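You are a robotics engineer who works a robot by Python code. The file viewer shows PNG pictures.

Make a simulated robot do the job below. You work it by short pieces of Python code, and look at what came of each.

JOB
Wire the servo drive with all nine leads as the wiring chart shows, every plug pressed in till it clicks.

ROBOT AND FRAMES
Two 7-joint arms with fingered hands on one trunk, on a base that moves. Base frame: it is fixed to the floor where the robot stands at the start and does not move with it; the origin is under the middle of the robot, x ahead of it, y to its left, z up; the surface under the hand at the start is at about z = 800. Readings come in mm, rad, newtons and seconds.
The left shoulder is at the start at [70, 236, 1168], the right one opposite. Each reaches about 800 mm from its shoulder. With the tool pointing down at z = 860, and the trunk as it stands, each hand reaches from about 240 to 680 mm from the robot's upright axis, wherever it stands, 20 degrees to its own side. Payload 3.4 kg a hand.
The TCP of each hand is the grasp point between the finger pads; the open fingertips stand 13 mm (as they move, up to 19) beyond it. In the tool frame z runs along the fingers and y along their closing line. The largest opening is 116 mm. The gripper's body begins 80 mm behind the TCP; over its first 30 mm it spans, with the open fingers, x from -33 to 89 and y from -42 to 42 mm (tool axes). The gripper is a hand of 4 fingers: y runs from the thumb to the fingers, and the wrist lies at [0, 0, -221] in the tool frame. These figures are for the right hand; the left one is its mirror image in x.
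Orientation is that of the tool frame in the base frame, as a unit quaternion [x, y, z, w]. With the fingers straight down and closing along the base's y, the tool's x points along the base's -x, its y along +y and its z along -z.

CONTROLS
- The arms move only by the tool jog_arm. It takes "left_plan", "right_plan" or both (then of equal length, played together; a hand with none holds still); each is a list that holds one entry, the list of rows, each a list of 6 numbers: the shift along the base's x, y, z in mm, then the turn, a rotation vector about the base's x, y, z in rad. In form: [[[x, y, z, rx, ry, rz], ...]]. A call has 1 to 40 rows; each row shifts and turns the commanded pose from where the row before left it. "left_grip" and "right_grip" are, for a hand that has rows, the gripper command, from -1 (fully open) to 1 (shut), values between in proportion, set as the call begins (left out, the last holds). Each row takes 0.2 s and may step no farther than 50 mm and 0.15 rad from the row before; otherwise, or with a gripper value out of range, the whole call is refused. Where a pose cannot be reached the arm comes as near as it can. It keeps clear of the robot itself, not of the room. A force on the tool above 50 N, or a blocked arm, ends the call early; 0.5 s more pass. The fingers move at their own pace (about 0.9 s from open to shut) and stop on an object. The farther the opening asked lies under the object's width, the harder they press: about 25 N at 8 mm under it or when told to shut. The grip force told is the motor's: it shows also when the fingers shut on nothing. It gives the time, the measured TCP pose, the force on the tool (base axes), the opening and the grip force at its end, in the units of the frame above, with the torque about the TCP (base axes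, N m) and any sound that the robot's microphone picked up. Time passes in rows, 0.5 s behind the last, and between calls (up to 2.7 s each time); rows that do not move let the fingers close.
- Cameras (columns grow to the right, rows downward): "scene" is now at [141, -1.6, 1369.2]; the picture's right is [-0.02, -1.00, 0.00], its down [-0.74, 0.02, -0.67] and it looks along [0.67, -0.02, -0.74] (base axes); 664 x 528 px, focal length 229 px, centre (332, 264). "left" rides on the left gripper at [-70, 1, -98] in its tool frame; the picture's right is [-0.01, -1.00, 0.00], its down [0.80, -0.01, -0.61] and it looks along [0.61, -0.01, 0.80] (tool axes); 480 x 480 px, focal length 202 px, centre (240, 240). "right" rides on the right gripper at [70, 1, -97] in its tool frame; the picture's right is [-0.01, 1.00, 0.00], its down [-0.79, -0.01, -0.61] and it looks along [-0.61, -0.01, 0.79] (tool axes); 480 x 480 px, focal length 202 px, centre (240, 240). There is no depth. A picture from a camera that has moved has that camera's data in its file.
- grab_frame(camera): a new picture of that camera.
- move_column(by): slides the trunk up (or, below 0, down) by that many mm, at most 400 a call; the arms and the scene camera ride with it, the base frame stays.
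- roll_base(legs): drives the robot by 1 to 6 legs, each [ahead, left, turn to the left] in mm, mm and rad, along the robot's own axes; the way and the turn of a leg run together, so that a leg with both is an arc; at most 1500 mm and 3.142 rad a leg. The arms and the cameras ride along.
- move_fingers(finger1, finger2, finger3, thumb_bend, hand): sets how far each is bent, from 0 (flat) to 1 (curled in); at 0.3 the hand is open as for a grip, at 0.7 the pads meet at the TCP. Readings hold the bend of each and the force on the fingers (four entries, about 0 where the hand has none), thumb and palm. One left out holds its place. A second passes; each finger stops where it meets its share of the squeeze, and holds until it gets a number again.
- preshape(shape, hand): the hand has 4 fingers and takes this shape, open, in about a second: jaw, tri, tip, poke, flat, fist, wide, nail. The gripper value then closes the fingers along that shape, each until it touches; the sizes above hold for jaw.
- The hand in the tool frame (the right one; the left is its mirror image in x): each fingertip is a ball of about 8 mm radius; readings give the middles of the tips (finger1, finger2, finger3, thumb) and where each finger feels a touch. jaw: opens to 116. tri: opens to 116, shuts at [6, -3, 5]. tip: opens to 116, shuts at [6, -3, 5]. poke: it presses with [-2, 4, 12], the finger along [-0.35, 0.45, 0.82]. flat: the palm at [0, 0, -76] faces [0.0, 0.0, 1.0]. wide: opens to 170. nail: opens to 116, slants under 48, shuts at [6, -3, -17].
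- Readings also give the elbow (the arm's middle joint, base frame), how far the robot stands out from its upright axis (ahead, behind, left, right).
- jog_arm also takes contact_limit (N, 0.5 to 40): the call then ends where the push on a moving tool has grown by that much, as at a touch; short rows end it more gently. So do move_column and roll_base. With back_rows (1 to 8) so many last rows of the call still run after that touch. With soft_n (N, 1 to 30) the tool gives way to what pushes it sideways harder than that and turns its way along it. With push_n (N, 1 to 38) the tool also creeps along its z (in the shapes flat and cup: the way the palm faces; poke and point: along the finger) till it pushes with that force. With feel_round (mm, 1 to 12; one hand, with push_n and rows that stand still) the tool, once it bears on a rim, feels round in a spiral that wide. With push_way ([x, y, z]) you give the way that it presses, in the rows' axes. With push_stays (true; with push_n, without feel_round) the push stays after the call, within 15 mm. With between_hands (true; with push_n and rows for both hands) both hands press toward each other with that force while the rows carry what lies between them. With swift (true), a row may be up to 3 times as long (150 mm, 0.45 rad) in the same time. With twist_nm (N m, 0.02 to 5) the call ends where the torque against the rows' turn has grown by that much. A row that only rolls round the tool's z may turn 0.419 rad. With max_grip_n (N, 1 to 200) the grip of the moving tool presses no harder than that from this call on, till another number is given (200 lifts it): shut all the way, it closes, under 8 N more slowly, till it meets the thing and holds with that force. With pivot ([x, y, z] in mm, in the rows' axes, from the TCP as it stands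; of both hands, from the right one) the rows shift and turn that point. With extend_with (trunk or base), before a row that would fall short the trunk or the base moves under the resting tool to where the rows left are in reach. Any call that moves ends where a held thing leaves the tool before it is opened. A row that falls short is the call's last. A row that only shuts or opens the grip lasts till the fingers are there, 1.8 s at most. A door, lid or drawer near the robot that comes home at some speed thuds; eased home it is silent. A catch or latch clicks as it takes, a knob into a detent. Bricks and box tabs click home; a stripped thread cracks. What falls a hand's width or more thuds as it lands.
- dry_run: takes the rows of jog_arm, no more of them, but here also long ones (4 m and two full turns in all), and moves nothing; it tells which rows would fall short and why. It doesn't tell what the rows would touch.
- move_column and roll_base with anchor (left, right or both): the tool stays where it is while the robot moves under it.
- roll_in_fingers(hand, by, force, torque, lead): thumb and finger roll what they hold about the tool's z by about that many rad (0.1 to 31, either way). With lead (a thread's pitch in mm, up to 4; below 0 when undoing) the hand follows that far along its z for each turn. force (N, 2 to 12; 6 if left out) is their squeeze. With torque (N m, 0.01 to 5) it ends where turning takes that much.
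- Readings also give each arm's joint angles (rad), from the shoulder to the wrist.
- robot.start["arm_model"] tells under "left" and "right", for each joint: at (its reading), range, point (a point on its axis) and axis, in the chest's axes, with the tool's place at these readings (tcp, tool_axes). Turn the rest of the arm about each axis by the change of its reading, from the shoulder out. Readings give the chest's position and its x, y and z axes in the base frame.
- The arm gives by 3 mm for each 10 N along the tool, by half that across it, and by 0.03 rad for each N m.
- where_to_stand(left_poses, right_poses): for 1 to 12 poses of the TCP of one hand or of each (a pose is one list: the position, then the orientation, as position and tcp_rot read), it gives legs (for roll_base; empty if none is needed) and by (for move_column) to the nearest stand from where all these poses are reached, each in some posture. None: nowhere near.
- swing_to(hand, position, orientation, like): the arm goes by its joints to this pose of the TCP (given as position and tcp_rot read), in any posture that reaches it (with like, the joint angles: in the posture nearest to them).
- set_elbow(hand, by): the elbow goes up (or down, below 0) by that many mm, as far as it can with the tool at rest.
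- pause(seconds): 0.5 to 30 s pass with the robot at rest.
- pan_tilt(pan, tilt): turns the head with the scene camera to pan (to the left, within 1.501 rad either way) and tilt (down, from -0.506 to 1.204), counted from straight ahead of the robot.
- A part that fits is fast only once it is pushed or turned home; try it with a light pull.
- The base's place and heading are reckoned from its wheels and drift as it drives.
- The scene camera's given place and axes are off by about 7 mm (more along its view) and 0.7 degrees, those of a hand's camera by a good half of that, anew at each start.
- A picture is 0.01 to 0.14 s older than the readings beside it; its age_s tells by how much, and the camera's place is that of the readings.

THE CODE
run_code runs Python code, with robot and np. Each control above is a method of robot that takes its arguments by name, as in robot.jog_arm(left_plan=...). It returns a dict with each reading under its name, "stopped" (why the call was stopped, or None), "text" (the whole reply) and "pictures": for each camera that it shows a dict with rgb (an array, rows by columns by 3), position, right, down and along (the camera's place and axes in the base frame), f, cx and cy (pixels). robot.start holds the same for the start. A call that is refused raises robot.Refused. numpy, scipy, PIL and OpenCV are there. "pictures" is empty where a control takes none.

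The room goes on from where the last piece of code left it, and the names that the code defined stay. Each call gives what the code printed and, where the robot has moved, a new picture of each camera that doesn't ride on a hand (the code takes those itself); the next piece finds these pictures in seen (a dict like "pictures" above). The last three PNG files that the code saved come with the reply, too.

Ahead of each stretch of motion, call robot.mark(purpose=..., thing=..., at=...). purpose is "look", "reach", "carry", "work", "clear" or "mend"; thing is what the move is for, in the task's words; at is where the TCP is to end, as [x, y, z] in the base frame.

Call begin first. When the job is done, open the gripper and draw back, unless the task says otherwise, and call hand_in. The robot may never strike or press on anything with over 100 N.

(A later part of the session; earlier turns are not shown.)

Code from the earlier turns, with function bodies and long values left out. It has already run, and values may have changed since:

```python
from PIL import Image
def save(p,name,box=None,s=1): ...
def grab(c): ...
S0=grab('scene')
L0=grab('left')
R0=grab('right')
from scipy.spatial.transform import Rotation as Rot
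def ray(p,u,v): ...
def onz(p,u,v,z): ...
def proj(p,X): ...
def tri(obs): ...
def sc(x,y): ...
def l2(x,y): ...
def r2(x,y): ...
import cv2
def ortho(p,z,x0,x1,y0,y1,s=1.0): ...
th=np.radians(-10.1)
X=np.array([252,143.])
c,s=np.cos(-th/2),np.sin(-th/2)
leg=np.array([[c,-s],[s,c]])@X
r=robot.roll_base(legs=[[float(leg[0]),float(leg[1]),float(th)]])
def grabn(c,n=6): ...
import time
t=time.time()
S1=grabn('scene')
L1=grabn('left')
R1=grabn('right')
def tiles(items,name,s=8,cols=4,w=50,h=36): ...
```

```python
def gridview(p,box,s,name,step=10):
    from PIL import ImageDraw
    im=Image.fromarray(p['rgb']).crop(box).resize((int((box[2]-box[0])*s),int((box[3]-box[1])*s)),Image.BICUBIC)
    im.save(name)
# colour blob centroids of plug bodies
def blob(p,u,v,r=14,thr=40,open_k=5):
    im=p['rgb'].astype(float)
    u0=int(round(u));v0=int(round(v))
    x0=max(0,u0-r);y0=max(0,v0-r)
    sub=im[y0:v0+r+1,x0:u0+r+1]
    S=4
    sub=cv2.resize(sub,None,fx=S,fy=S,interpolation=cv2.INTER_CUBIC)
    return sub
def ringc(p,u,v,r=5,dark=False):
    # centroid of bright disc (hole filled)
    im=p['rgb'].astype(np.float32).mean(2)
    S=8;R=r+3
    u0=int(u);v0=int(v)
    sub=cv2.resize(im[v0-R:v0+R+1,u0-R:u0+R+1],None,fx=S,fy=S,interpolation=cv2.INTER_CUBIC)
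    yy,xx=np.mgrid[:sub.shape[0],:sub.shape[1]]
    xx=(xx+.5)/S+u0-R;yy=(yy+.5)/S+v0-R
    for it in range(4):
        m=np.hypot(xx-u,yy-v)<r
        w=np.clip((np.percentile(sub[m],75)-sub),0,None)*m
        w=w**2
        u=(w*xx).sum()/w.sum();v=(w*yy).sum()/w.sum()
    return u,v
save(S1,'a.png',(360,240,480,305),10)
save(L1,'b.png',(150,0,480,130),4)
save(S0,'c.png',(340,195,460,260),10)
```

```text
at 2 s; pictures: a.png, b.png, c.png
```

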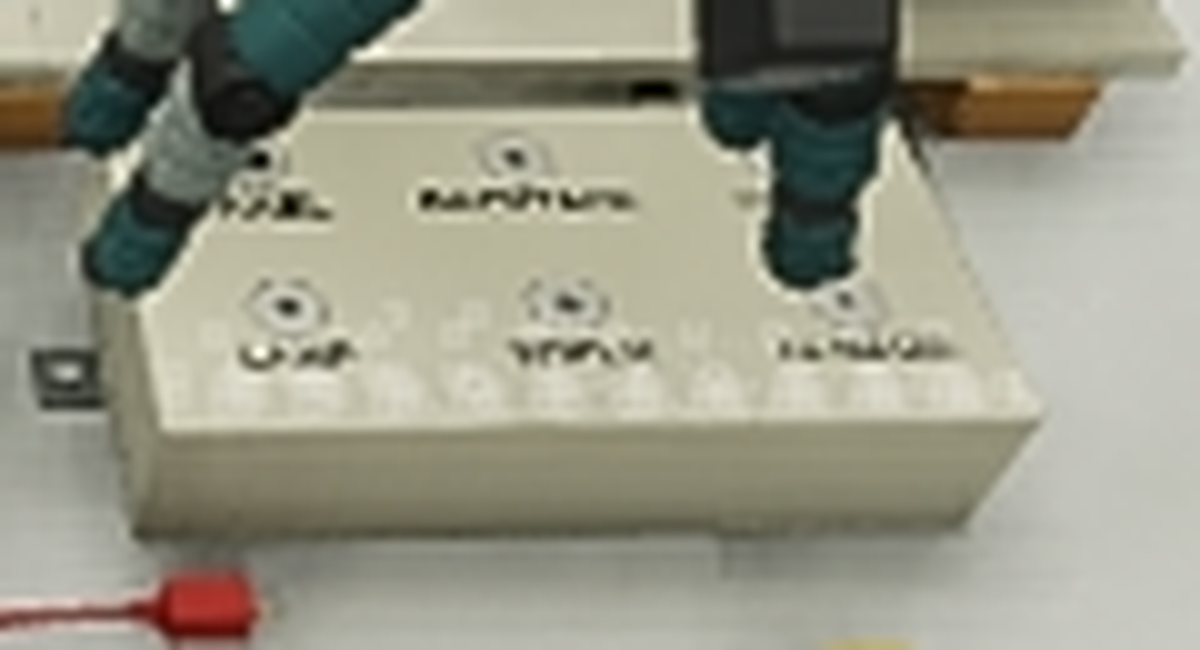

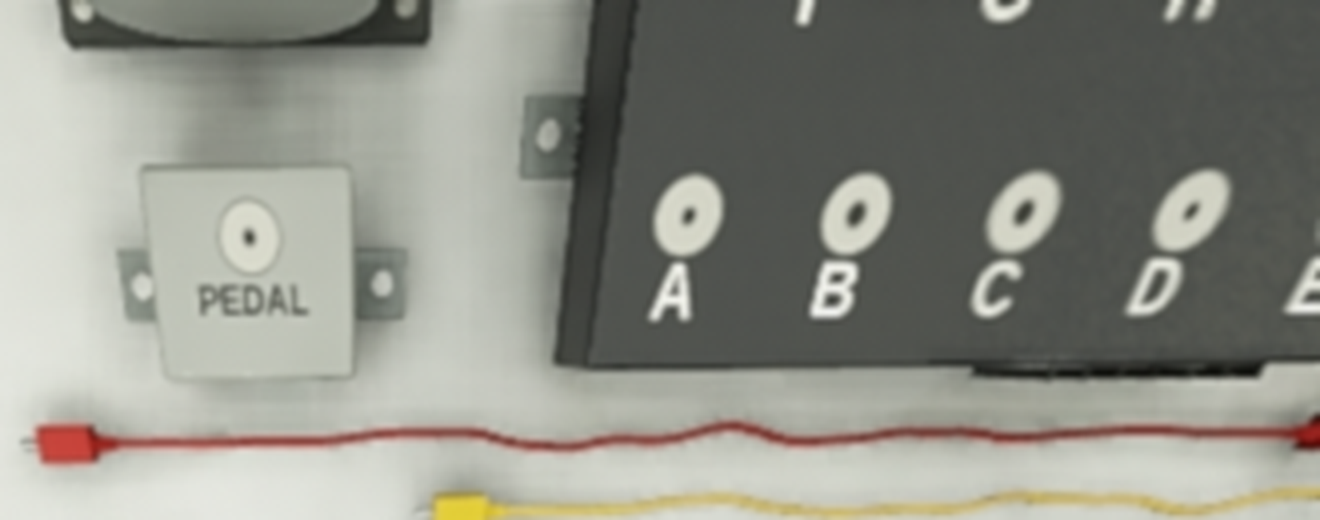

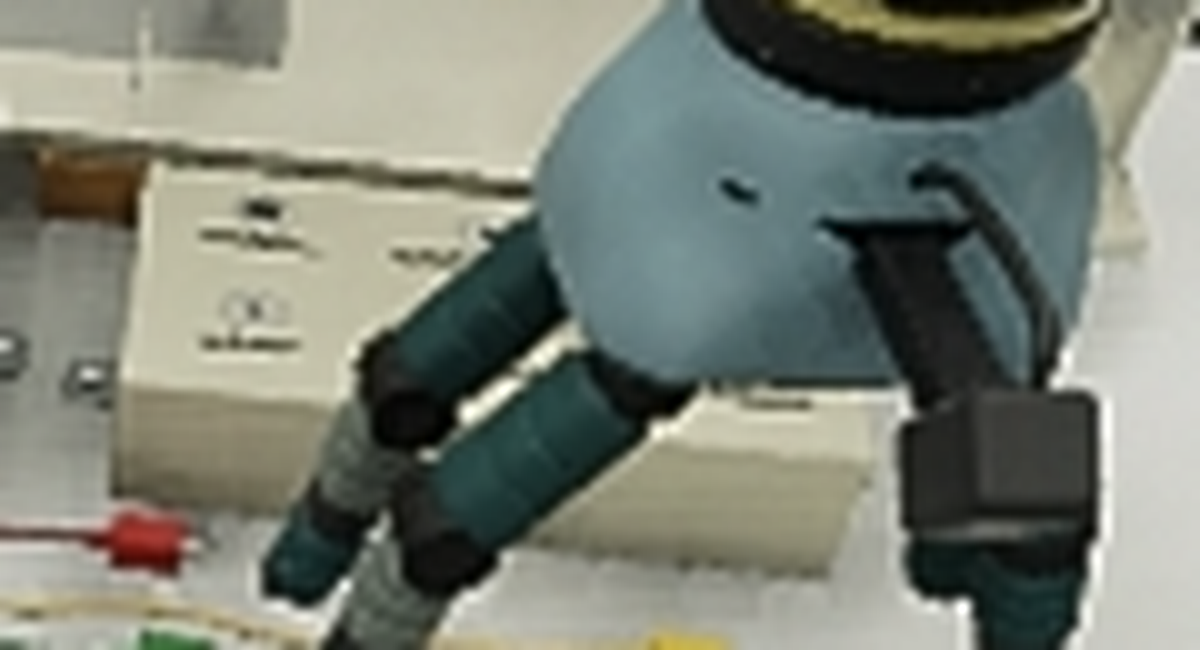

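```python
from scipy.optimize import least_squares
H0=-0.1745; O0=np.array([253.8,140.2,0.])
RW=Rot.from_rotvec([0,0,H0]).as_matrix()   # W->base
def b2w(p): return (np.asarray(p,float)-O0)@RW
def w2b(p): return np.asarray(p,float)@RW.T+O0
def camW(p,corr=None):
    # returns R (cols right,down,along) and position, in W
    R=np.stack([p['right'],p['down'],p['along']],1); U,_,Vt=np.linalg.svd(R); R=U@Vt
    R=RW.T@R; t=b2w(p['position'])
    if corr is not None:
        t=t+R@corr[:3]; R=R@Rot.from_rotvec(corr[3:6]).as_matrix()
    return R,t
for p,c in ((S0,'scene'),(S1,'scene'),(L0,'left'),(L1,'left'),(R0,'right'),(R1,'right')): p['cam']=c
OBS=[]
def add(p,off,s,d,sig=0.4):
    for k,(x,y) in d.items(): OBS.append((p,k,off[0]+x/s,off[1]+y/s,sig))
add(S1,(170,215),7,dict(MOTOR=(180,106),ENCODER=(358,108),PEDAL=(265,428),F=(738,258),G=(874,256),H=(1007,254),J=(1141,253),A=(641,387),B=(787,385),C=(931,383),D=(1076,382),E=(1218,380),dFL=(556,465),dFR=(1292,459),pBL=(192,392),pBR=(376,392),pFL=(137,519),pFR=(334,519),tp=(420,510),mFL=(58,191),mFR=(423,189),mBL=(126,78),mBR=(462,78),dBL=(617,218),dBR=(1268,213)))
add(S1,(360,240),10,dict(PANEL=(260,161),BACKTACK=(514,157),LAMP=(288,306),WIPER=(567,303),SENSOR=(846,299),sFL=(161,431),sFR=(1041,420),ts=(66,372)))
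add(L1,(150,0),4,dict(PEDAL=(250,237),A=(689,215),B=(857,213),C=(1024,211),D=(1191,210),pBL=(141,168),pBR=(351,168),pFR=(353,373),pFL=(167,377),tp=(382,283),dFL=(589,365)))
add(R1,(120,190),4,dict(WIPER=(221,172),LAMP=(411,169),BACKTACK=(246,271),PANEL=(419,269),E=(721,177),D=(861,175),B=(1140,172),A=(1280,169),J=(757,301),ts=(532,137),sFL=(513,74),dFR=(667,88)))
add(S0,(200,165),7,dict(PEDAL=(176,338),F=(548,264),G=(654,275),H=(760,286),J=(867,296),A=(451,338),B=(562,348),C=(672,359),D=(784,371),E=(898,382),mFL=(55,140),mFR=(316,165),mBR=(358,96),dBL=(465,229),dBR=(978,281)),0.6)
add(S0,(340,195),10,dict(PANEL=(262,209),LAMP=(254,307),ts=(90,380),sFL=(122,383),sFR=(878,463)),0.6)
add(R0,(60,120),4,dict(SENSOR=(458,705),WIPER=(604,720),LAMP=(747,734),FOOT=(460,765),BACKTACK=(598,777),PANEL=(730,790),E=(964,770),J=(970,837),sFL=(835,690)),0.6)
def plugc(p,u,v,r=16):
    im=p['rgb'].astype(np.float32);S=4
    u0=int(u);v0=int(v)
    x0=max(0,u0-r);y0=max(0,v0-r)
    sub=cv2.resize(im[y0:v0+r+1,x0:u0+r+1],None,fx=S,fy=S,interpolation=cv2.INTER_CUBIC)
    c=im[v0-1:v0+2,u0-1:u0+2].reshape(-1,3).mean(0)
    bg=np.median(sub.reshape(-1,3),0)
    def feat(a):
        g=a.mean(-1,keepdims=True)
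        return np.concatenate([(a-g)/(g+30)*3,np.log(g+10)*0.3],-1)
    fs,fc,fb=feat(sub),feat(c),feat(bg)
    m=(((fs-fb)@(fc-fb))/((fc-fb)@(fc-fb))>0.55).astype(np.uint8)
    dt=cv2.distanceTransform(m,cv2.DIST_L2,5)
    k=int(dt.max()*1.25)|1
    m2=cv2.morphologyEx(m,cv2.MORPH_OPEN,cv2.getStructuringElement(cv2.MORPH_ELLIPSE,(k,k)))
    n,lab=cv2.connectedComponents(m2)
    l=lab[int((v-y0)*S),int((u-x0)*S)]
    if l==0: return None
    yy,xx=np.nonzero(lab==l)
    return x0+(xx.mean()+.5)/S,y0+(yy.mean()+.5)/S
def addp(p,off,s,d,sig=0.7):
    for k,(x,y) in d.items():
        u,v=off[0]+x/s,off[1]+y/s
        c=plugc(p,u,v)
        if c is None or np.hypot(c[0]-u,c[1]-v)>2: print('manual',k,c,(u,v)); c=(u,v)
        OBS.append((p,k,c[0],c[1],sig))
addp(S1,(100,100),2.5,dict(redL=(177,511),redR=(702,501),yellowL=(337,532),yellowR=(866,521),greenL=(166,558),greenR=(721,545),blackL=(499,587),blackR=(1056,567),purpleL=(233,613),purpleR=(825,610),orangeL=(92,660),orangeR=(720,643),blueL=(430,679),blueR=(1053,662),greyL=(152,712),greyR=(816,704),brownL=(290,761),brownR=(975,741)))
addp(L1,(0,0),2,dict(redL=(333,221),yellowL=(530,256),greenL=(360,289),blackL=(696,328),purpleL=(452,347),orangeL=(356,383),orangeR=(863,379),blueL=(623,401),greyL=(425,417),greyR=(899,420),brownL=(530,445)))
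addp(R1,(0,0),2,dict(orangeR=(485,114),purpleR=(316,176),blackL=(793,221),greenR=(456,294),yellowR=(250,334),redR=(475,363)))
addp(S0,(140,20),3,dict(redL=(168,632),redR=(644,687),yellowL=(299,665),yellowR=(806,724),greenL=(152,665),greenR=(651,723),blackL=(431,725),blackR=(991,789),purpleL=(198,711),purpleR=(735,788),orangeL=(80,726),orangeR=(621,796),blueL=(351,782),blueR=(952,863),greyL=(121,768),greyR=(694,854),brownL=(221,817),brownR=(841,906)))
addp(L0,(0,0),2,dict(brownL=(445,168),greyL=(282,65),greyR=(933,232),blueL=(589,101),orangeR=(911,136)))
addp(R0,(0,0),2,dict(brownR=(347,277),greyR=(507,347),blueL=(852,435),blueR=(215,335),orangeR=(574,419),redR=(526,537),blackR=(171,427),purpleR=(451,429),greenR=(525,499),yellowR=(368,499),yellowL=(850,556)))
for p in (S0,L0,R0): p['pre']=True
GROUPS={'drive':list('ABCDEFGHJ')+['dFL','dFR','dBL','dBR'],'mach':['PANEL','BACKTACK','FOOT','LAMP','WIPER','SENSOR','sFL','sFR'],'ped':['PEDAL','pBL','pBR','pFL','pFR'],'mot':['MOTOR','ENCODER','mFL','mFR','mBL','mBR'],
 'plug':[c+e for c in 'red yellow green purple orange blue grey brown'.split() for e in 'LR'],'blk':['blackL','blackR']}
G_OF={k:g for g,l in GROUPS.items() for k in l}
CORR={c:np.zeros(6) for c in ('scene','left','right')}
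def rayW(p,u,v):
    R,t=camW(p,CORR[p['cam']]); d=R@np.array([(u-p['cx'])/p['f'],(v-p['cy'])/p['f'],1]); return t,d/np.linalg.norm(d)
def onzW(p,u,v,z):
    o,d=rayW(p,u,v); return o+d*(z-o[2])/d[2]
def projW(p,X):
    R,t=camW(p,CORR[p['cam']]); Y=(np.asarray(X,float)-t)@R
    return np.stack([p['cx']+p['f']*Y[...,0]/Y[...,2],p['cy']+p['f']*Y[...,1]/Y[...,2]],-1)
PT={}
Z0={'drive':860,'mach':860,'ped':860,'mot':940,'plug':810,'blk':812}
def BA(verbose=True,extra=None):
    names=sorted({o[1] for o in OBS})
    for k in names:
        if k not in PT:
            o=[o for o in OBS if o[1]==k][0]; PT[k]=onzW(o[0],o[2],o[3],Z0.get(G_OF.get(k),803))
    gs=list(GROUPS); cams=['scene','left','right']
    pics=[]; 
    for o in OBS:
        if not any(o[0] is q for q in pics): pics.append(o[0])
    base=[camW(p) for p in pics]
    pi=np.array([[i for i,q in enumerate(pics) if q is o[0]][0] for o in OBS]); ki=np.array([names.index(o[1]) for o in OBS])
    uv=np.array([[o[2],o[3]] for o in OBS]); sg=np.array([o[4] for o in OBS])
    gi=[(names.index(k),gs.index(G_OF[k])) for k in names if k in G_OF]
    gi=np.array(gi)
    n=len(names); npic=len(pics)
    x0=np.concatenate([np.concatenate([CORR[c] for c in cams]),np.zeros(3),[Z0[g] for g in gs],np.zeros(6*npic),np.array([PT[k] for k in names]).ravel()])
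    o1=21+len(gs); o2=o1+6*npic
    def f(x,full=False):
        cr=x[:18].reshape(3,6); b=x[18:21]; zg=x[21:o1]; pe=x[o1:o2].reshape(-1,6); P=x[o2:].reshape(n,3)
        res=np.zeros((len(OBS),2))
        for i,p in enumerate(pics):
            R,t=base[i]; c=cr[cams.index(p['cam'])]+pe[i]
            t=t+R@c[:3]; R=R@Rot.from_rotvec(c[3:]).as_matrix()
            if p.get('pre'):
                Rb=Rot.from_rotvec([0,0,b[2]]).as_matrix(); t=Rb@t+[b[0],b[1],0]; R=Rb@R
            m=pi==i
            Y=(P[ki[m]]-t)@R
            res[m]=np.stack([p['cx']+p['f']*Y[:,0]/Y[:,2],p['cy']+p['f']*Y[:,1]/Y[:,2]],-1)-uv[m]
        if full: return res
        pr=np.concatenate([cr[0]/[5,5,7,.01,.01,.01],cr[1]/[3,3,4,.006,.006,.006],cr[2]/[3,3,4,.006,.006,.006],b/[8,8,.02],(pe/[.4,.4,.4,.0015,.0015,.0015]).ravel(),(P[gi[:,0],2]-zg[gi[:,1]])/0.4])
        out=[(res/sg[:,None]).ravel(),pr]
        if extra: out.append(extra(cr,zg,dict(zip(names,P))))
        return np.concatenate(out)
    s=least_squares(f,x0,loss='soft_l1',f_scale=2,x_scale='jac')
    x=s.x
    for i,c in enumerate(cams): CORR[c]=x[6*i:6*i+6]
    for i,g in enumerate(gs): Z0[g]=x[21+i]
    for i,k in enumerate(names): PT[k]=x[o2+3*i:o2+3*i+3]
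    res=f(x,True)
    cov=np.linalg.inv(s.jac.T@s.jac); sd=np.sqrt(np.diag(cov))
    if verbose:
        for i,c in enumerate(cams): print(c,CORR[c][:3],np.degrees(CORR[c][3:]).round(2).tolist(),'sd',sd[6*i:6*i+3],np.degrees(sd[6*i+3:6*i+6]).round(2).tolist())
        print('base',x[18:20],np.degrees(x[20]),'z',{g:(round(Z0[g],1),round(sd[21+i],1)) for i,g in enumerate(gs)})
        print('rms',np.sqrt((res**2).mean()),'worst',[(OBS[i][1],OBS[i][0]['cam'],res[i].round(1).tolist()) for i in np.argsort(-np.hypot(*res.T))[:6]])
    return res
BA()
for k in PT: print(k,PT[k])
```

```text
manual greyR (np.float64(424.0176464805348), np.float64(382.9858926464805)) (426.4, 381.6)
manual greyL (np.float64(144.0999912403644), np.float64(33.63835844428871)) (141.0, 32.5)
manual greyR (np.float64(464.30775565740475), np.float64(116.12485677456317)) (466.5, 116.0)
scene [  1.9  -1.6 -14.9] [-0.63, 0.42, -0.8] sd [2.9 3.  3.9] [0.2, 0.22, 0.2]
left [ 1.  -1.8 -0.6] [-0.17, -0.16, 0.12] sd [2.9 2.6 2.8] [0.24, 0.2, 0.22]
right [ 1.6 -1.2  0.7] [0.4, 0.23, -0.14] sd [2.8 2.4 2.8] [0.21, 0.2, 0.21]
base [5.3 1.6] 0.2513271698882266 z {'drive': (np.float64(870.1), np.float64(3.9)), 'mach': (np.float64(860.3), np.float64(4.2)), 'ped': (np.float64(848.6), np.float64(4.3)), 'mot': (np.float64(924.3), np.float64(6.4)), 'plug': (np.float64(810.2), np.float64(4.4)), 'blk': (np.float64(811.1), np.float64(4.5))}
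rms 0.23434913127279286 worst [('greyR', 'right', [-0.8, 1.0]), ('pFR', 'scene', [-0.2, -1.0]), ('dFL', 'scene', [-0.6, 0.7]), ('greyR', 'scene', [-0.8, 0.4]), ('greyR', 'left', [-0.9, 0.1]), ('sFL', 'right', [0.6, 0.6])]
A [561.  188.3 870.1]
B [561.9 128.7 870.2]
BACKTACK [ 625.4 -267.7  860.3]
C [562.6  69.3 870.1]
D [563.1   9.8 870.1]
E [563.7 -50.  870.1]
ENCODER [673.  319.1 924.3]
F [634.9 159.7 870.1]
FOOT [ 627.5 -353.2  860.3]
G [635.8  99.5 870.1]
H [636.8  40.3 870.1]
J [637.3 -19.7 870.1]
LAMP [ 565.5 -184.1  860.4]
MOTOR [674.3 395.5 924.3]
PANEL [ 624.4 -184.   860.4]
PEDAL [556.1 347.6 848.8]
SENSOR [ 567.4 -353.2  860.3]
WIPER [ 566.5 -268.5  860.3]
blackL [389.1  70.  811.1]
blackR [ 405.9 -529.6  811.1]
blueL [300.  127.2 810.3]
blueR [ 307.6 -470.6  810.2]
brownL [236.  237.1 810.2]
brownR [ 241.8 -360.6  810.2]
dBL [660.3 217.7 870.1]
dBR [662.8 -78.1 870.1]
dFL [518.1 215.8 870.2]
dFR [520.5 -78.6 870.1]
greenL [426.9 427.5 810.2]
greenR [ 436.5 -170.6  810.2]
greyL [276.3 372.1 810.1]
greyR [ 273.6 -226.1  810.2]
mBL [693.1 425.8 924.3]
mBR [693.6 280.1 924.3]
mFL [621.1 424.5 924.3]
mFR [622.2 277.  924.3]
orangeL [322.  449.8 810.2]
orangeR [ 330.4 -147.9  810.2]
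pBL [574.8 385.8 848.7]
pBR [575.2 308.8 848.7]
pFL [512.4 385.  848.5]
pFR [514.  308.  848.5]
purpleL [366.1 335.6 810.2]
purpleR [ 361.6 -262.8  810.2]
redL [485.2 442.2 810.2]
redR [ 493.1 -156.5  810.2]
sFL [ 518.9 -140.2  860.2]
sFR [ 522.1 -394.6  860.3]
tp [544.6 295.7 805.8]
ts [ 584.9 -127.3  803.8]
yellowL [457.6 254.6 810.1]
yellowR [ 466.1 -342.7  810.2]
at 2 s; pictures: none, as the robot has not moved
```

```python
robot.mark(purpose='reach',thing='plug of the first lead',at=[653,-86,1058])
r=robot.preshape(shape='tip',hand='right')
print(r['text'])
R2=grabn('right',2);S2=grabn('scene',2)
save(R2,'a.png',None,2);save(S2,'b.png',(340,170,490,290),7)
```

```text
time: 3.4
left_position: [752.9, 360.9, 1163.7]
left_tcp_rot: [0.087, 0.996, 0.0, -0.001]
left_wrist_force: [0.6, 0.4, -0.5]
left_moment: [-0.02, -0.04, 0.01]
left_opening: 116.1
left_grip_force: 0.0
left_shape: jaw
left_bend: [0.3, 0.3, 0.3, 0.3]
left_finger forces: [0.0, 0.0, 0.0, 0.0, 0.0, 0.1]
left_fingertips: [[-18.8, 65.8, 4.3], [19.2, 66.2, 4.6], [19.8, -66.3, 5.0], [-19.9, -65.9, 5.0]]
left_joint angles: [-0.335, 2.419, 0.536, 1.607, -0.782, 1.581, -1.152]
left_elbow: [487.3, 512.2, 1362.3]
right_position: [652.8, -87.5, 1059.1]
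right_tcp_rot: [0.087, 0.996, 0.0, -0.001]
right_wrist_force: [0.2, 0.9, 0.4]
right_moment: [0.0, -0.01, 0.01]
right_opening: 115.8
right_grip_force: 0.1
right_shape: tip
right_bend: [0.3, 0.3, 0.3, 0.3]
right_finger forces: [0.1, 0.1, 0.1, 0.0, 0.1, 0.0]
right_fingertips: [[18.9, 66.0, 5.0], [-18.6, 66.2, 5.1], [-19.4, -65.9, 5.0], [19.4, -65.8, 4.9]]
right_joint angles: [1.429, 0.719, -1.047, 1.897, -1.536, 2.012, 2.728]
right_elbow: [473.3, -301.8, 1152.6]
trunk travel left (down, up): [-675.0, 265.0]
robot x, y, heading: [253.8, 140.2, -0.175]
stands out: [548.0, 263.0, 482.0, 470.0]
chest position: [257.8, 142.7, 1168.5]
chest axes: [[0.9847, -0.1745, -0.0025], [0.1745, 0.9847, -0.0003], [0.0025, -0.0002, 1.0]]
head pan, tilt: [-0.023, 0.834]
at 3 s; pictures: scene, a.png, b.png
```

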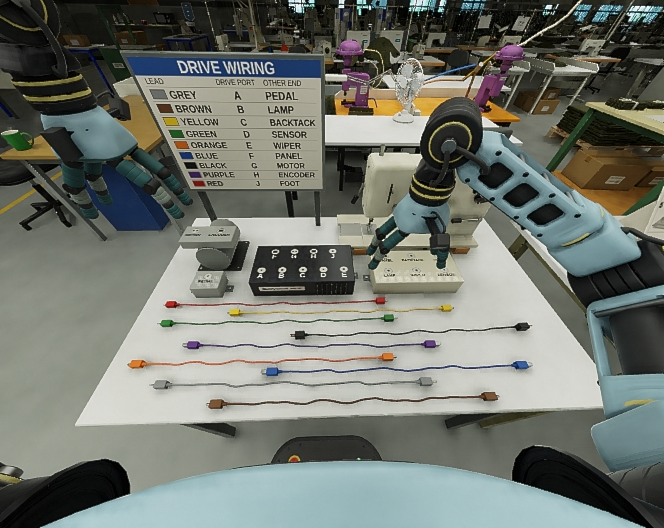

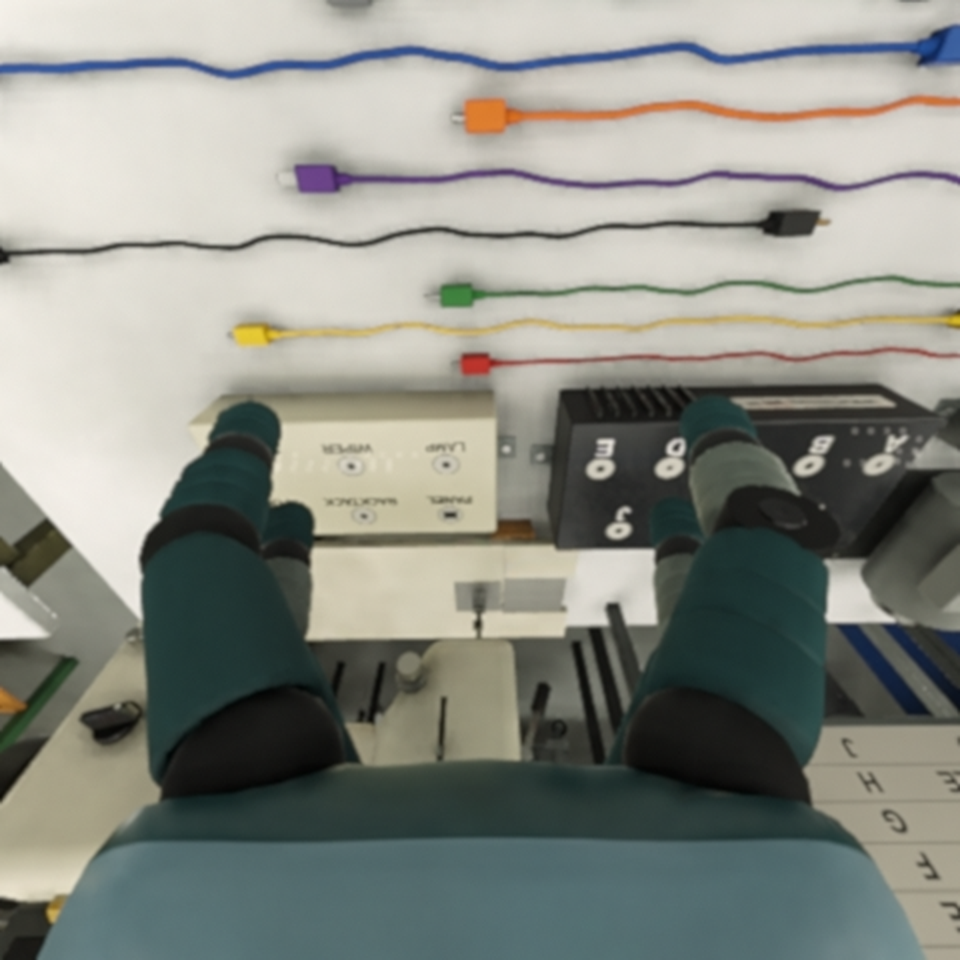

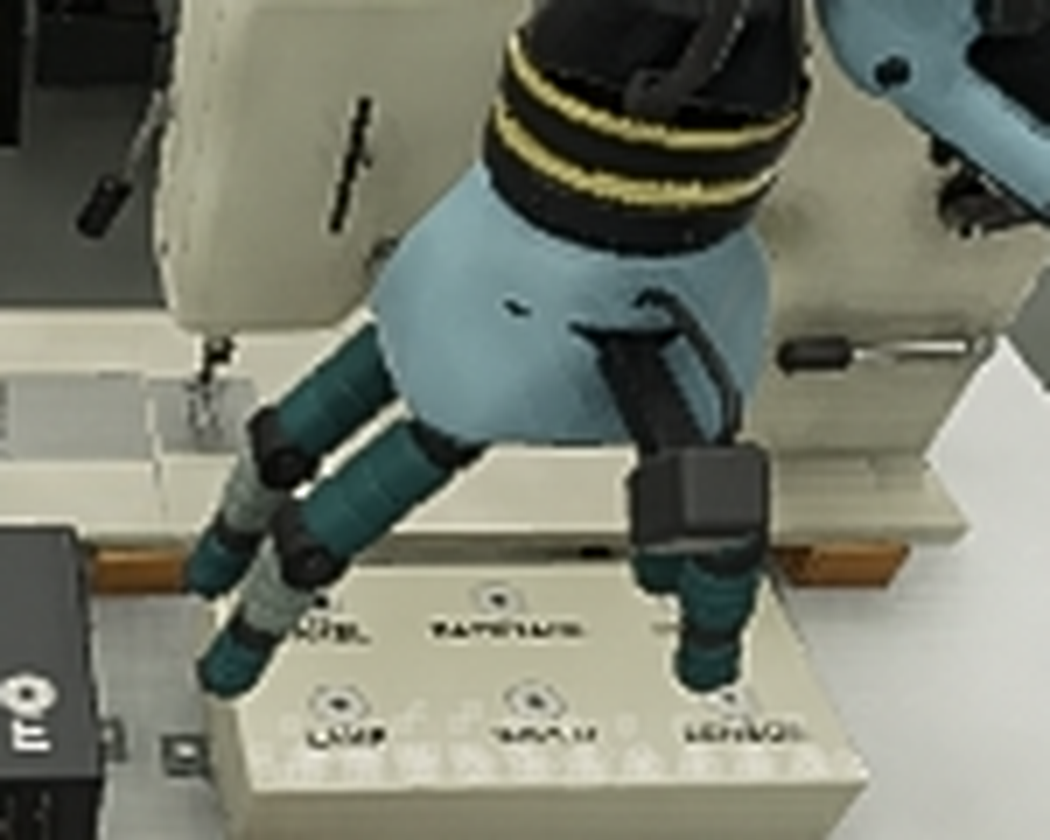

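```python
robot.mark(purpose='reach',thing='red lead, right plug',at=w2b([445,-150,1019]).tolist())
d=RW@np.array([13,5,-40.])/2
r=robot.jog_arm(right_plan=[[[*d,0,0,0]]*2],right_grip=0.4)
print(r['text'])
R3=grabn('right',2);S3=grabn('scene',2)
save(R3,'a.png',None,2);save(S3,'b.png',(340,170,490,310),7)
```

```text
time: 5.2
left_position: [753.0, 360.9, 1163.6]
left_tcp_rot: [0.087, 0.996, -0.001, -0.001]
left_wrist_force: [-0.2, -0.4, -0.5]
left_moment: [0.02, 0.03, -0.01]
left_opening: 116.1
left_grip_force: 0.1
left_shape: jaw
left_bend: [0.3, 0.3, 0.3, 0.3]
left_finger forces: [0.0, 0.0, 0.0, 0.0, 0.1, 0.1]
left_fingertips: [[-18.8, 65.8, 4.3], [19.2, 66.2, 4.6], [19.8, -66.3, 5.0], [-19.9, -65.9, 5.0]]
left_joint angles: [-0.335, 2.417, 0.534, 1.611, -0.784, 1.576, -1.152]
left_elbow: [486.9, 514.2, 1362.2]
right_position: [666.0, -85.5, 1020.2]
right_tcp_rot: [0.088, 0.996, 0.0, -0.001]
right_wrist_force: [0.8, 1.3, -0.6]
right_moment: [-0.02, 0.02, 0.0]
right_opening: 32.5
right_grip_force: 0.0
right_shape: tip
right_bend: [0.6, 0.6, 0.6, 0.59]
right_finger forces: [0.0, 0.1, 0.0, 0.0, 0.0, 0.1]
right_fingertips: [[18.2, 22.9, 4.2], [-18.9, 23.5, 3.9], [-19.1, -22.7, 3.7], [18.8, -24.2, 3.9]]
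right_joint angles: [1.463, 0.749, -1.218, 1.878, -1.564, 1.861, 2.688]
right_elbow: [466.7, -299.8, 1156.6]
right joints allow a turn about the tool's z of: [0.175, -5.585]
trunk travel left (down, up): [-675.0, 265.0]
robot x, y, heading: [253.8, 140.2, -0.175]
stands out: [548.0, 263.0, 483.0, 473.0]
chest position: [258.4, 144.3, 1169.9]
chest axes: [[0.9847, -0.1745, -0.0026], [0.1745, 0.9847, -0.0003], [0.0026, -0.0002, 1.0]]
head pan, tilt: [-0.023, 0.834]
at 5 s; pictures: scene, a.png, b.png
```

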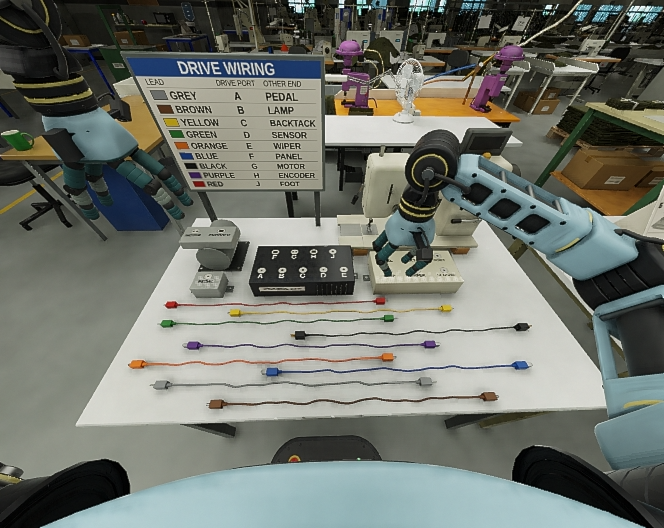

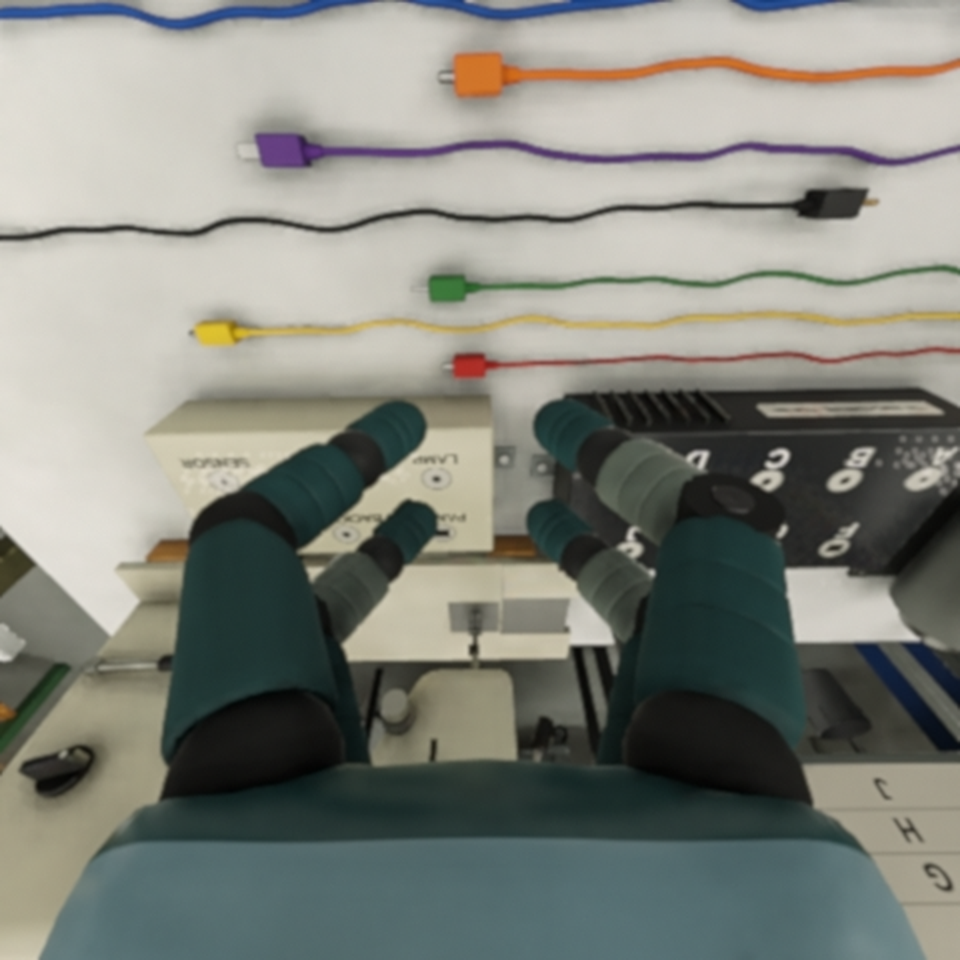

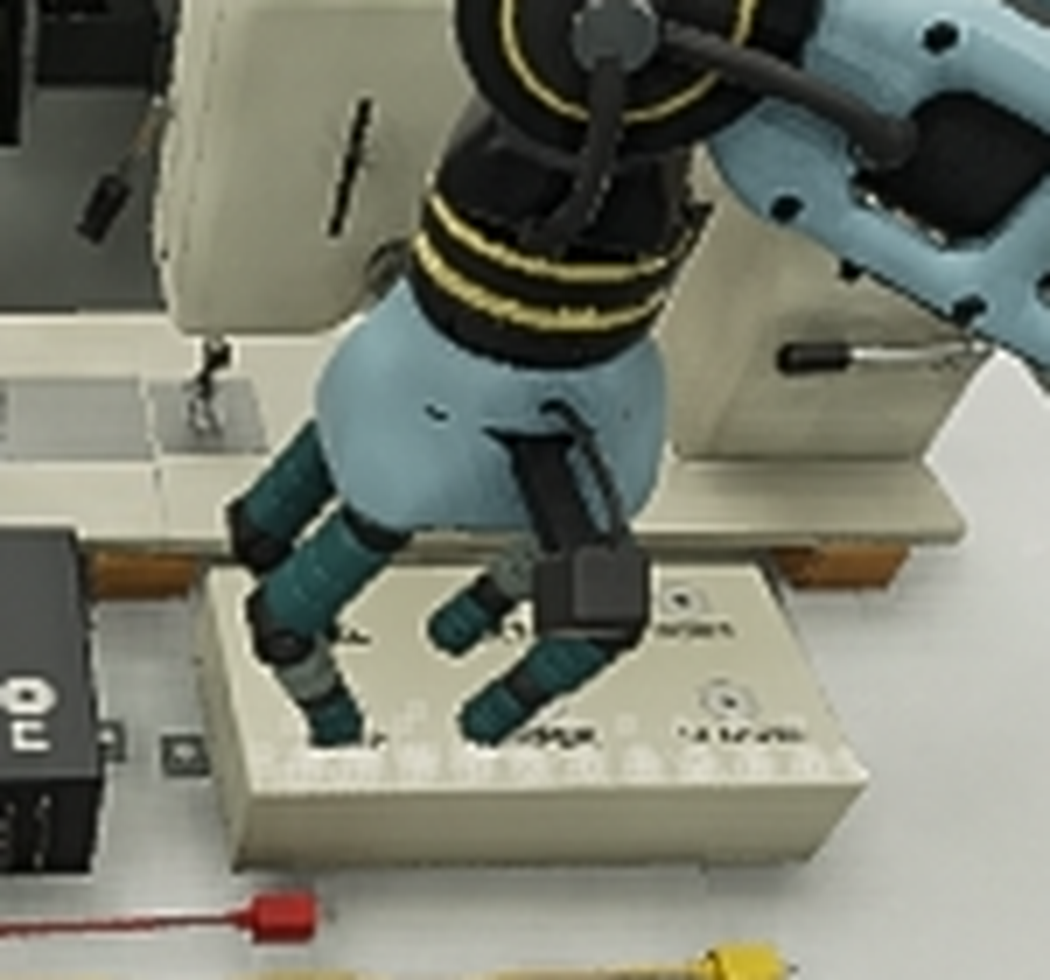

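```python
robot.mark(purpose='reach',thing='red lead, right plug',at=[666,-85.5,1020])
r=robot.move_fingers(hand='right',finger2=0.0,finger3=1.0)
print('\n'.join(l for l in r['text'].split('\n') if not l.startswith('left')))
R4=grabn('right',2);S4=grabn('scene',2)
save(R4,'a.png',None,2);save(S4,'b.png',(330,170,490,310),7)
```

```text
time: 6.6
right_position: [666.1, -85.5, 1020.3]
right_tcp_rot: [0.088, 0.996, 0.0, -0.001]
right_wrist_force: [-0.1, 1.2, -0.8]
right_mean force: [0.11, -0.02, 0.19]
right_moment: [-0.01, -0.04, 0.01]
right_opening: 35.8
right_grip_force: 0.1
right_shape: fingers
right_bend: [0.58, 0.22, 0.87, 0.58]
right_finger forces: [0.1, 0.1, 0.0, 0.0, 0.1, 0.1]
right_fingertips: [[19.1, 24.7, 4.6], [-19.1, 72.8, -0.4], [-19.7, 17.8, -16.0], [19.4, -25.1, 4.7]]
right_joint angles: [1.463, 0.749, -1.218, 1.878, -1.564, 1.861, 2.688]
right_elbow: [466.7, -299.8, 1156.6]
trunk travel left (down, up): [-675.0, 265.0]
robot x, y, heading: [253.8, 140.2, -0.175]
stands out: [548.0, 263.0, 483.0, 473.0]
chest position: [258.5, 144.3, 1169.9]
chest axes: [[0.9846, -0.1745, -0.0026], [0.1745, 0.9847, -0.0003], [0.0026, -0.0001, 1.0]]
head pan, tilt: [-0.023, 0.834]
at 7 s; pictures: scene, a.png, b.png
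```

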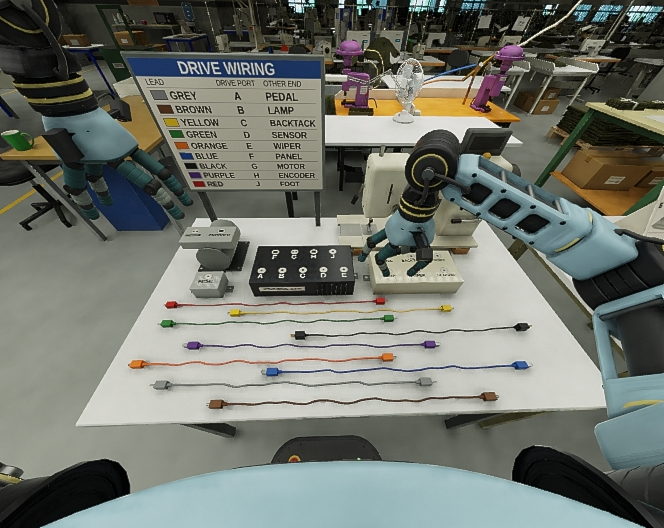

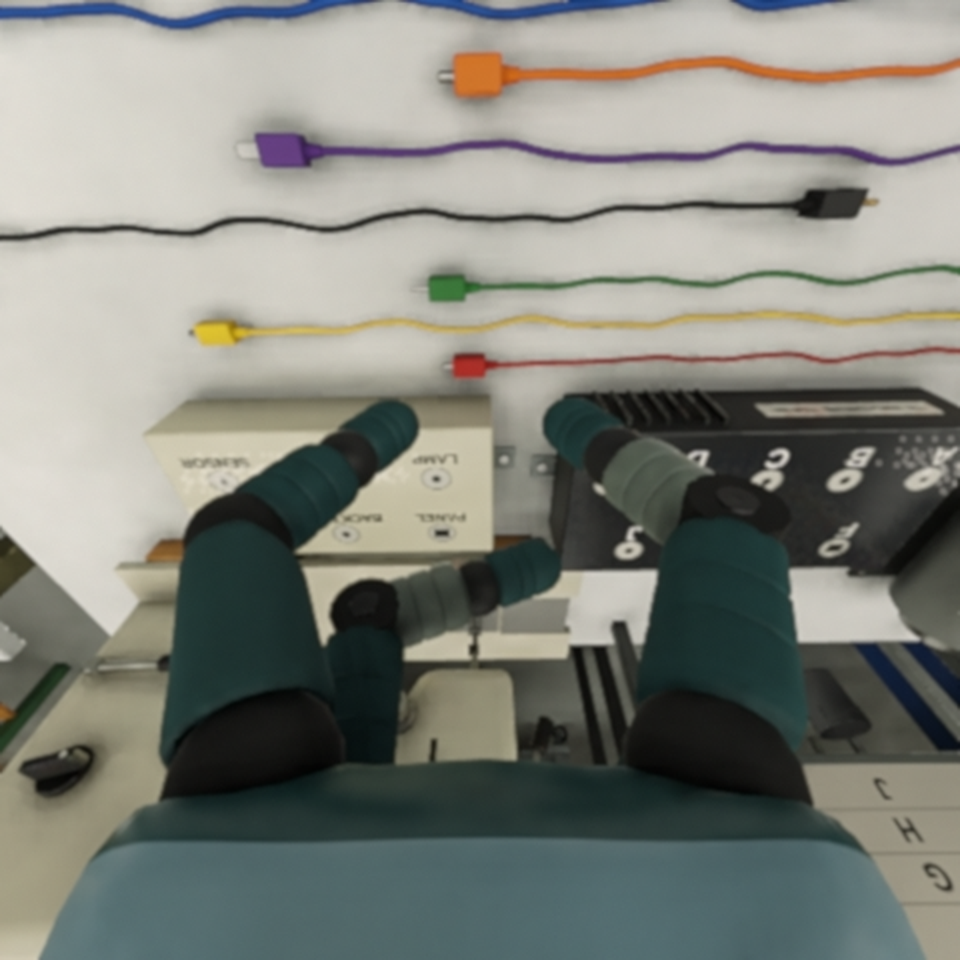

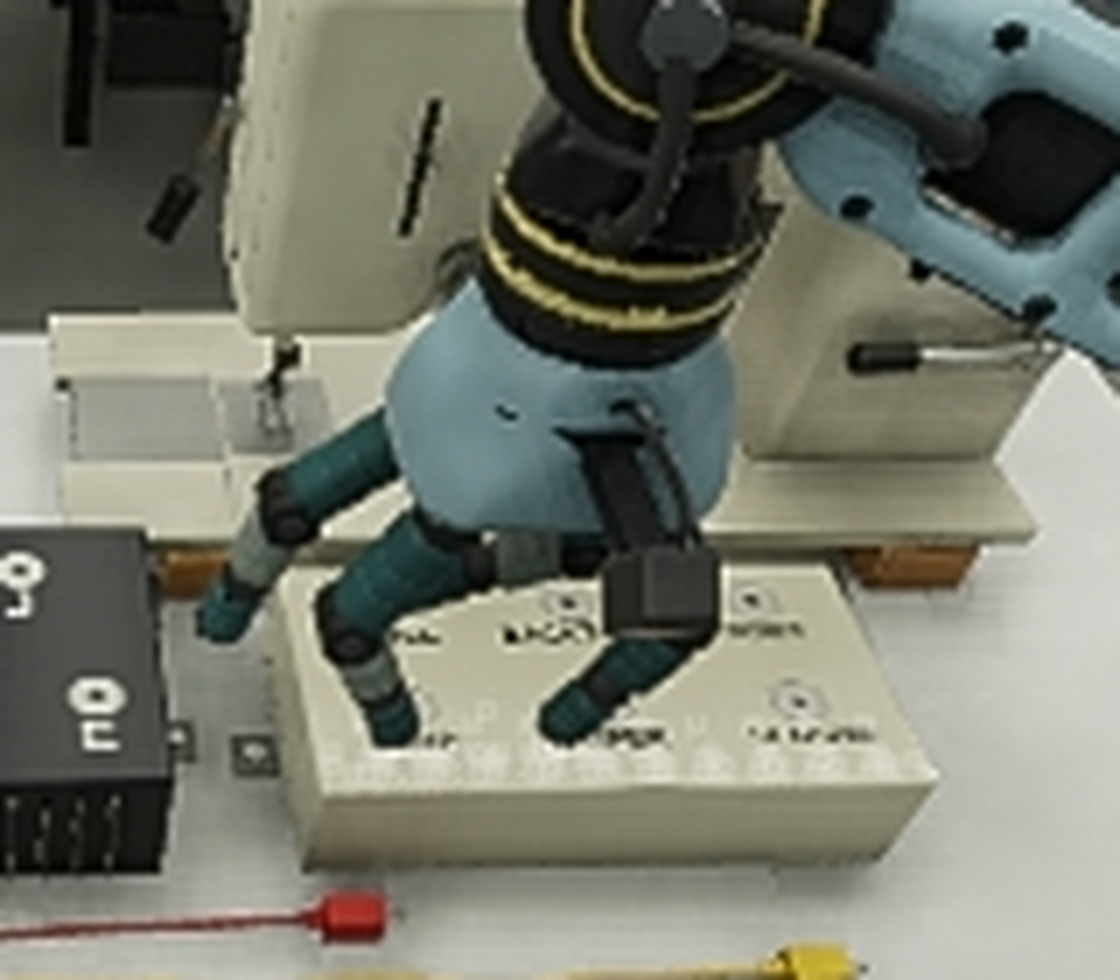

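```python
r=robot.grab_frame(camera='right')
print(r.keys()); print(r['text'])
r=robot.pause(seconds=0.5)
print('\n'.join(l for l in r['text'].split('\n') if l.startswith('right') or l.startswith('time')))
```

```text
dict_keys(['stopped', 'text', 'taken', 'pictures'])
taken
time: 7.1
right_position: [666.0, -85.5, 1020.3]
right_tcp_rot: [0.088, 0.996, 0.0, -0.001]
right_wrist_force: [0.2, 0.6, -0.6]
right_mean force: [-0.18, -0.02, 0.21]
right_moment: [0.0, 0.0, 0.0]
right_opening: 35.8
right_grip_force: 0.1
right_shape: fingers
right_bend: [0.58, 0.13, 0.92, 0.58]
right_finger forces: [0.1, 0.1, 0.0, 0.1, 0.0, 0.1]
right_fingertips: [[19.1, 24.7, 4.6], [-18.7, 82.0, -5.1], [-19.1, 20.7, -24.8], [19.4, -25.1, 4.7]]
right_joint angles: [1.463, 0.749, -1.218, 1.878, -1.564, 1.861, 2.688]
right_elbow: [466.7, -299.8, 1156.6]
at 7 s; pictures: scene
```

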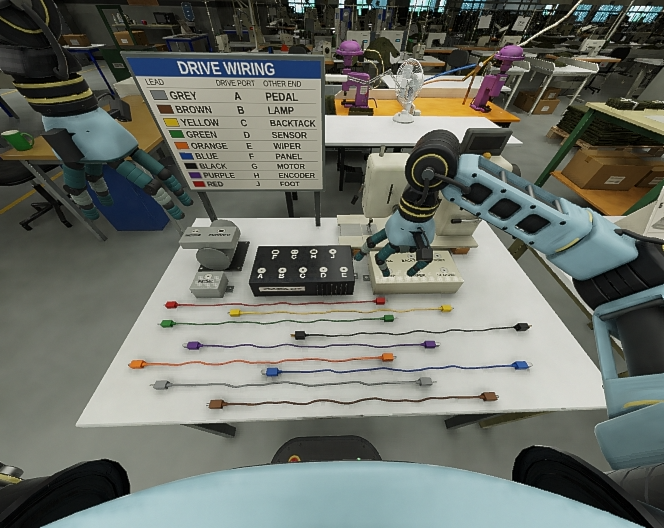

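```python
def show(r,h=None,keys=('position','tcp_rot','wrist_force','mean force','moment','opening','grip_force','shape','bend','finger forces','fingertips','joint angles')):
    out=[]
    for l in r['text'].split('\n'):
        k=l.split(':')[0]
        if k.startswith('left_') or k.startswith('right_'):
            if h and not k.startswith(h): continue
            if k.split('_',1)[1] not in keys: continue
        elif k in ('trunk travel left (down, up)','robot x, y, heading','stands out','chest axes','head pan, tilt','chest position'): continue
        out.append(l)
    print('\n'.join(out))
r=robot.pause(seconds=1.5)
show(r,'right')
R4=grabn('right',2);S4=grabn('scene',2)
save(R4,'a.png',None,2);save(S4,'b.png',(330,170,490,310),7)
```

```text
time: 8.6
right_position: [666.0, -85.5, 1020.3]
right_tcp_rot: [0.088, 0.996, 0.0, -0.001]
right_wrist_force: [1.1, -0.1, -0.7]
right_mean force: [0.06, -0.07, 0.04]
right_moment: [-0.03, -0.02, -0.01]
right_opening: 35.8
right_grip_force: 0.1
right_shape: fingers
right_bend: [0.58, 0.0, 1.0, 0.58]
right_finger forces: [0.0, 0.0, 0.0, 0.0, 0.0, 0.0]
right_fingertips: [[19.1, 24.7, 4.6], [-19.1, 91.8, -11.1], [-19.2, 20.8, -41.2], [19.4, -25.1, 4.7]]
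right_joint angles: [1.463, 0.749, -1.218, 1.878, -1.564, 1.861, 2.688]
at 9 s; pictures: scene, a.png, b.png
```

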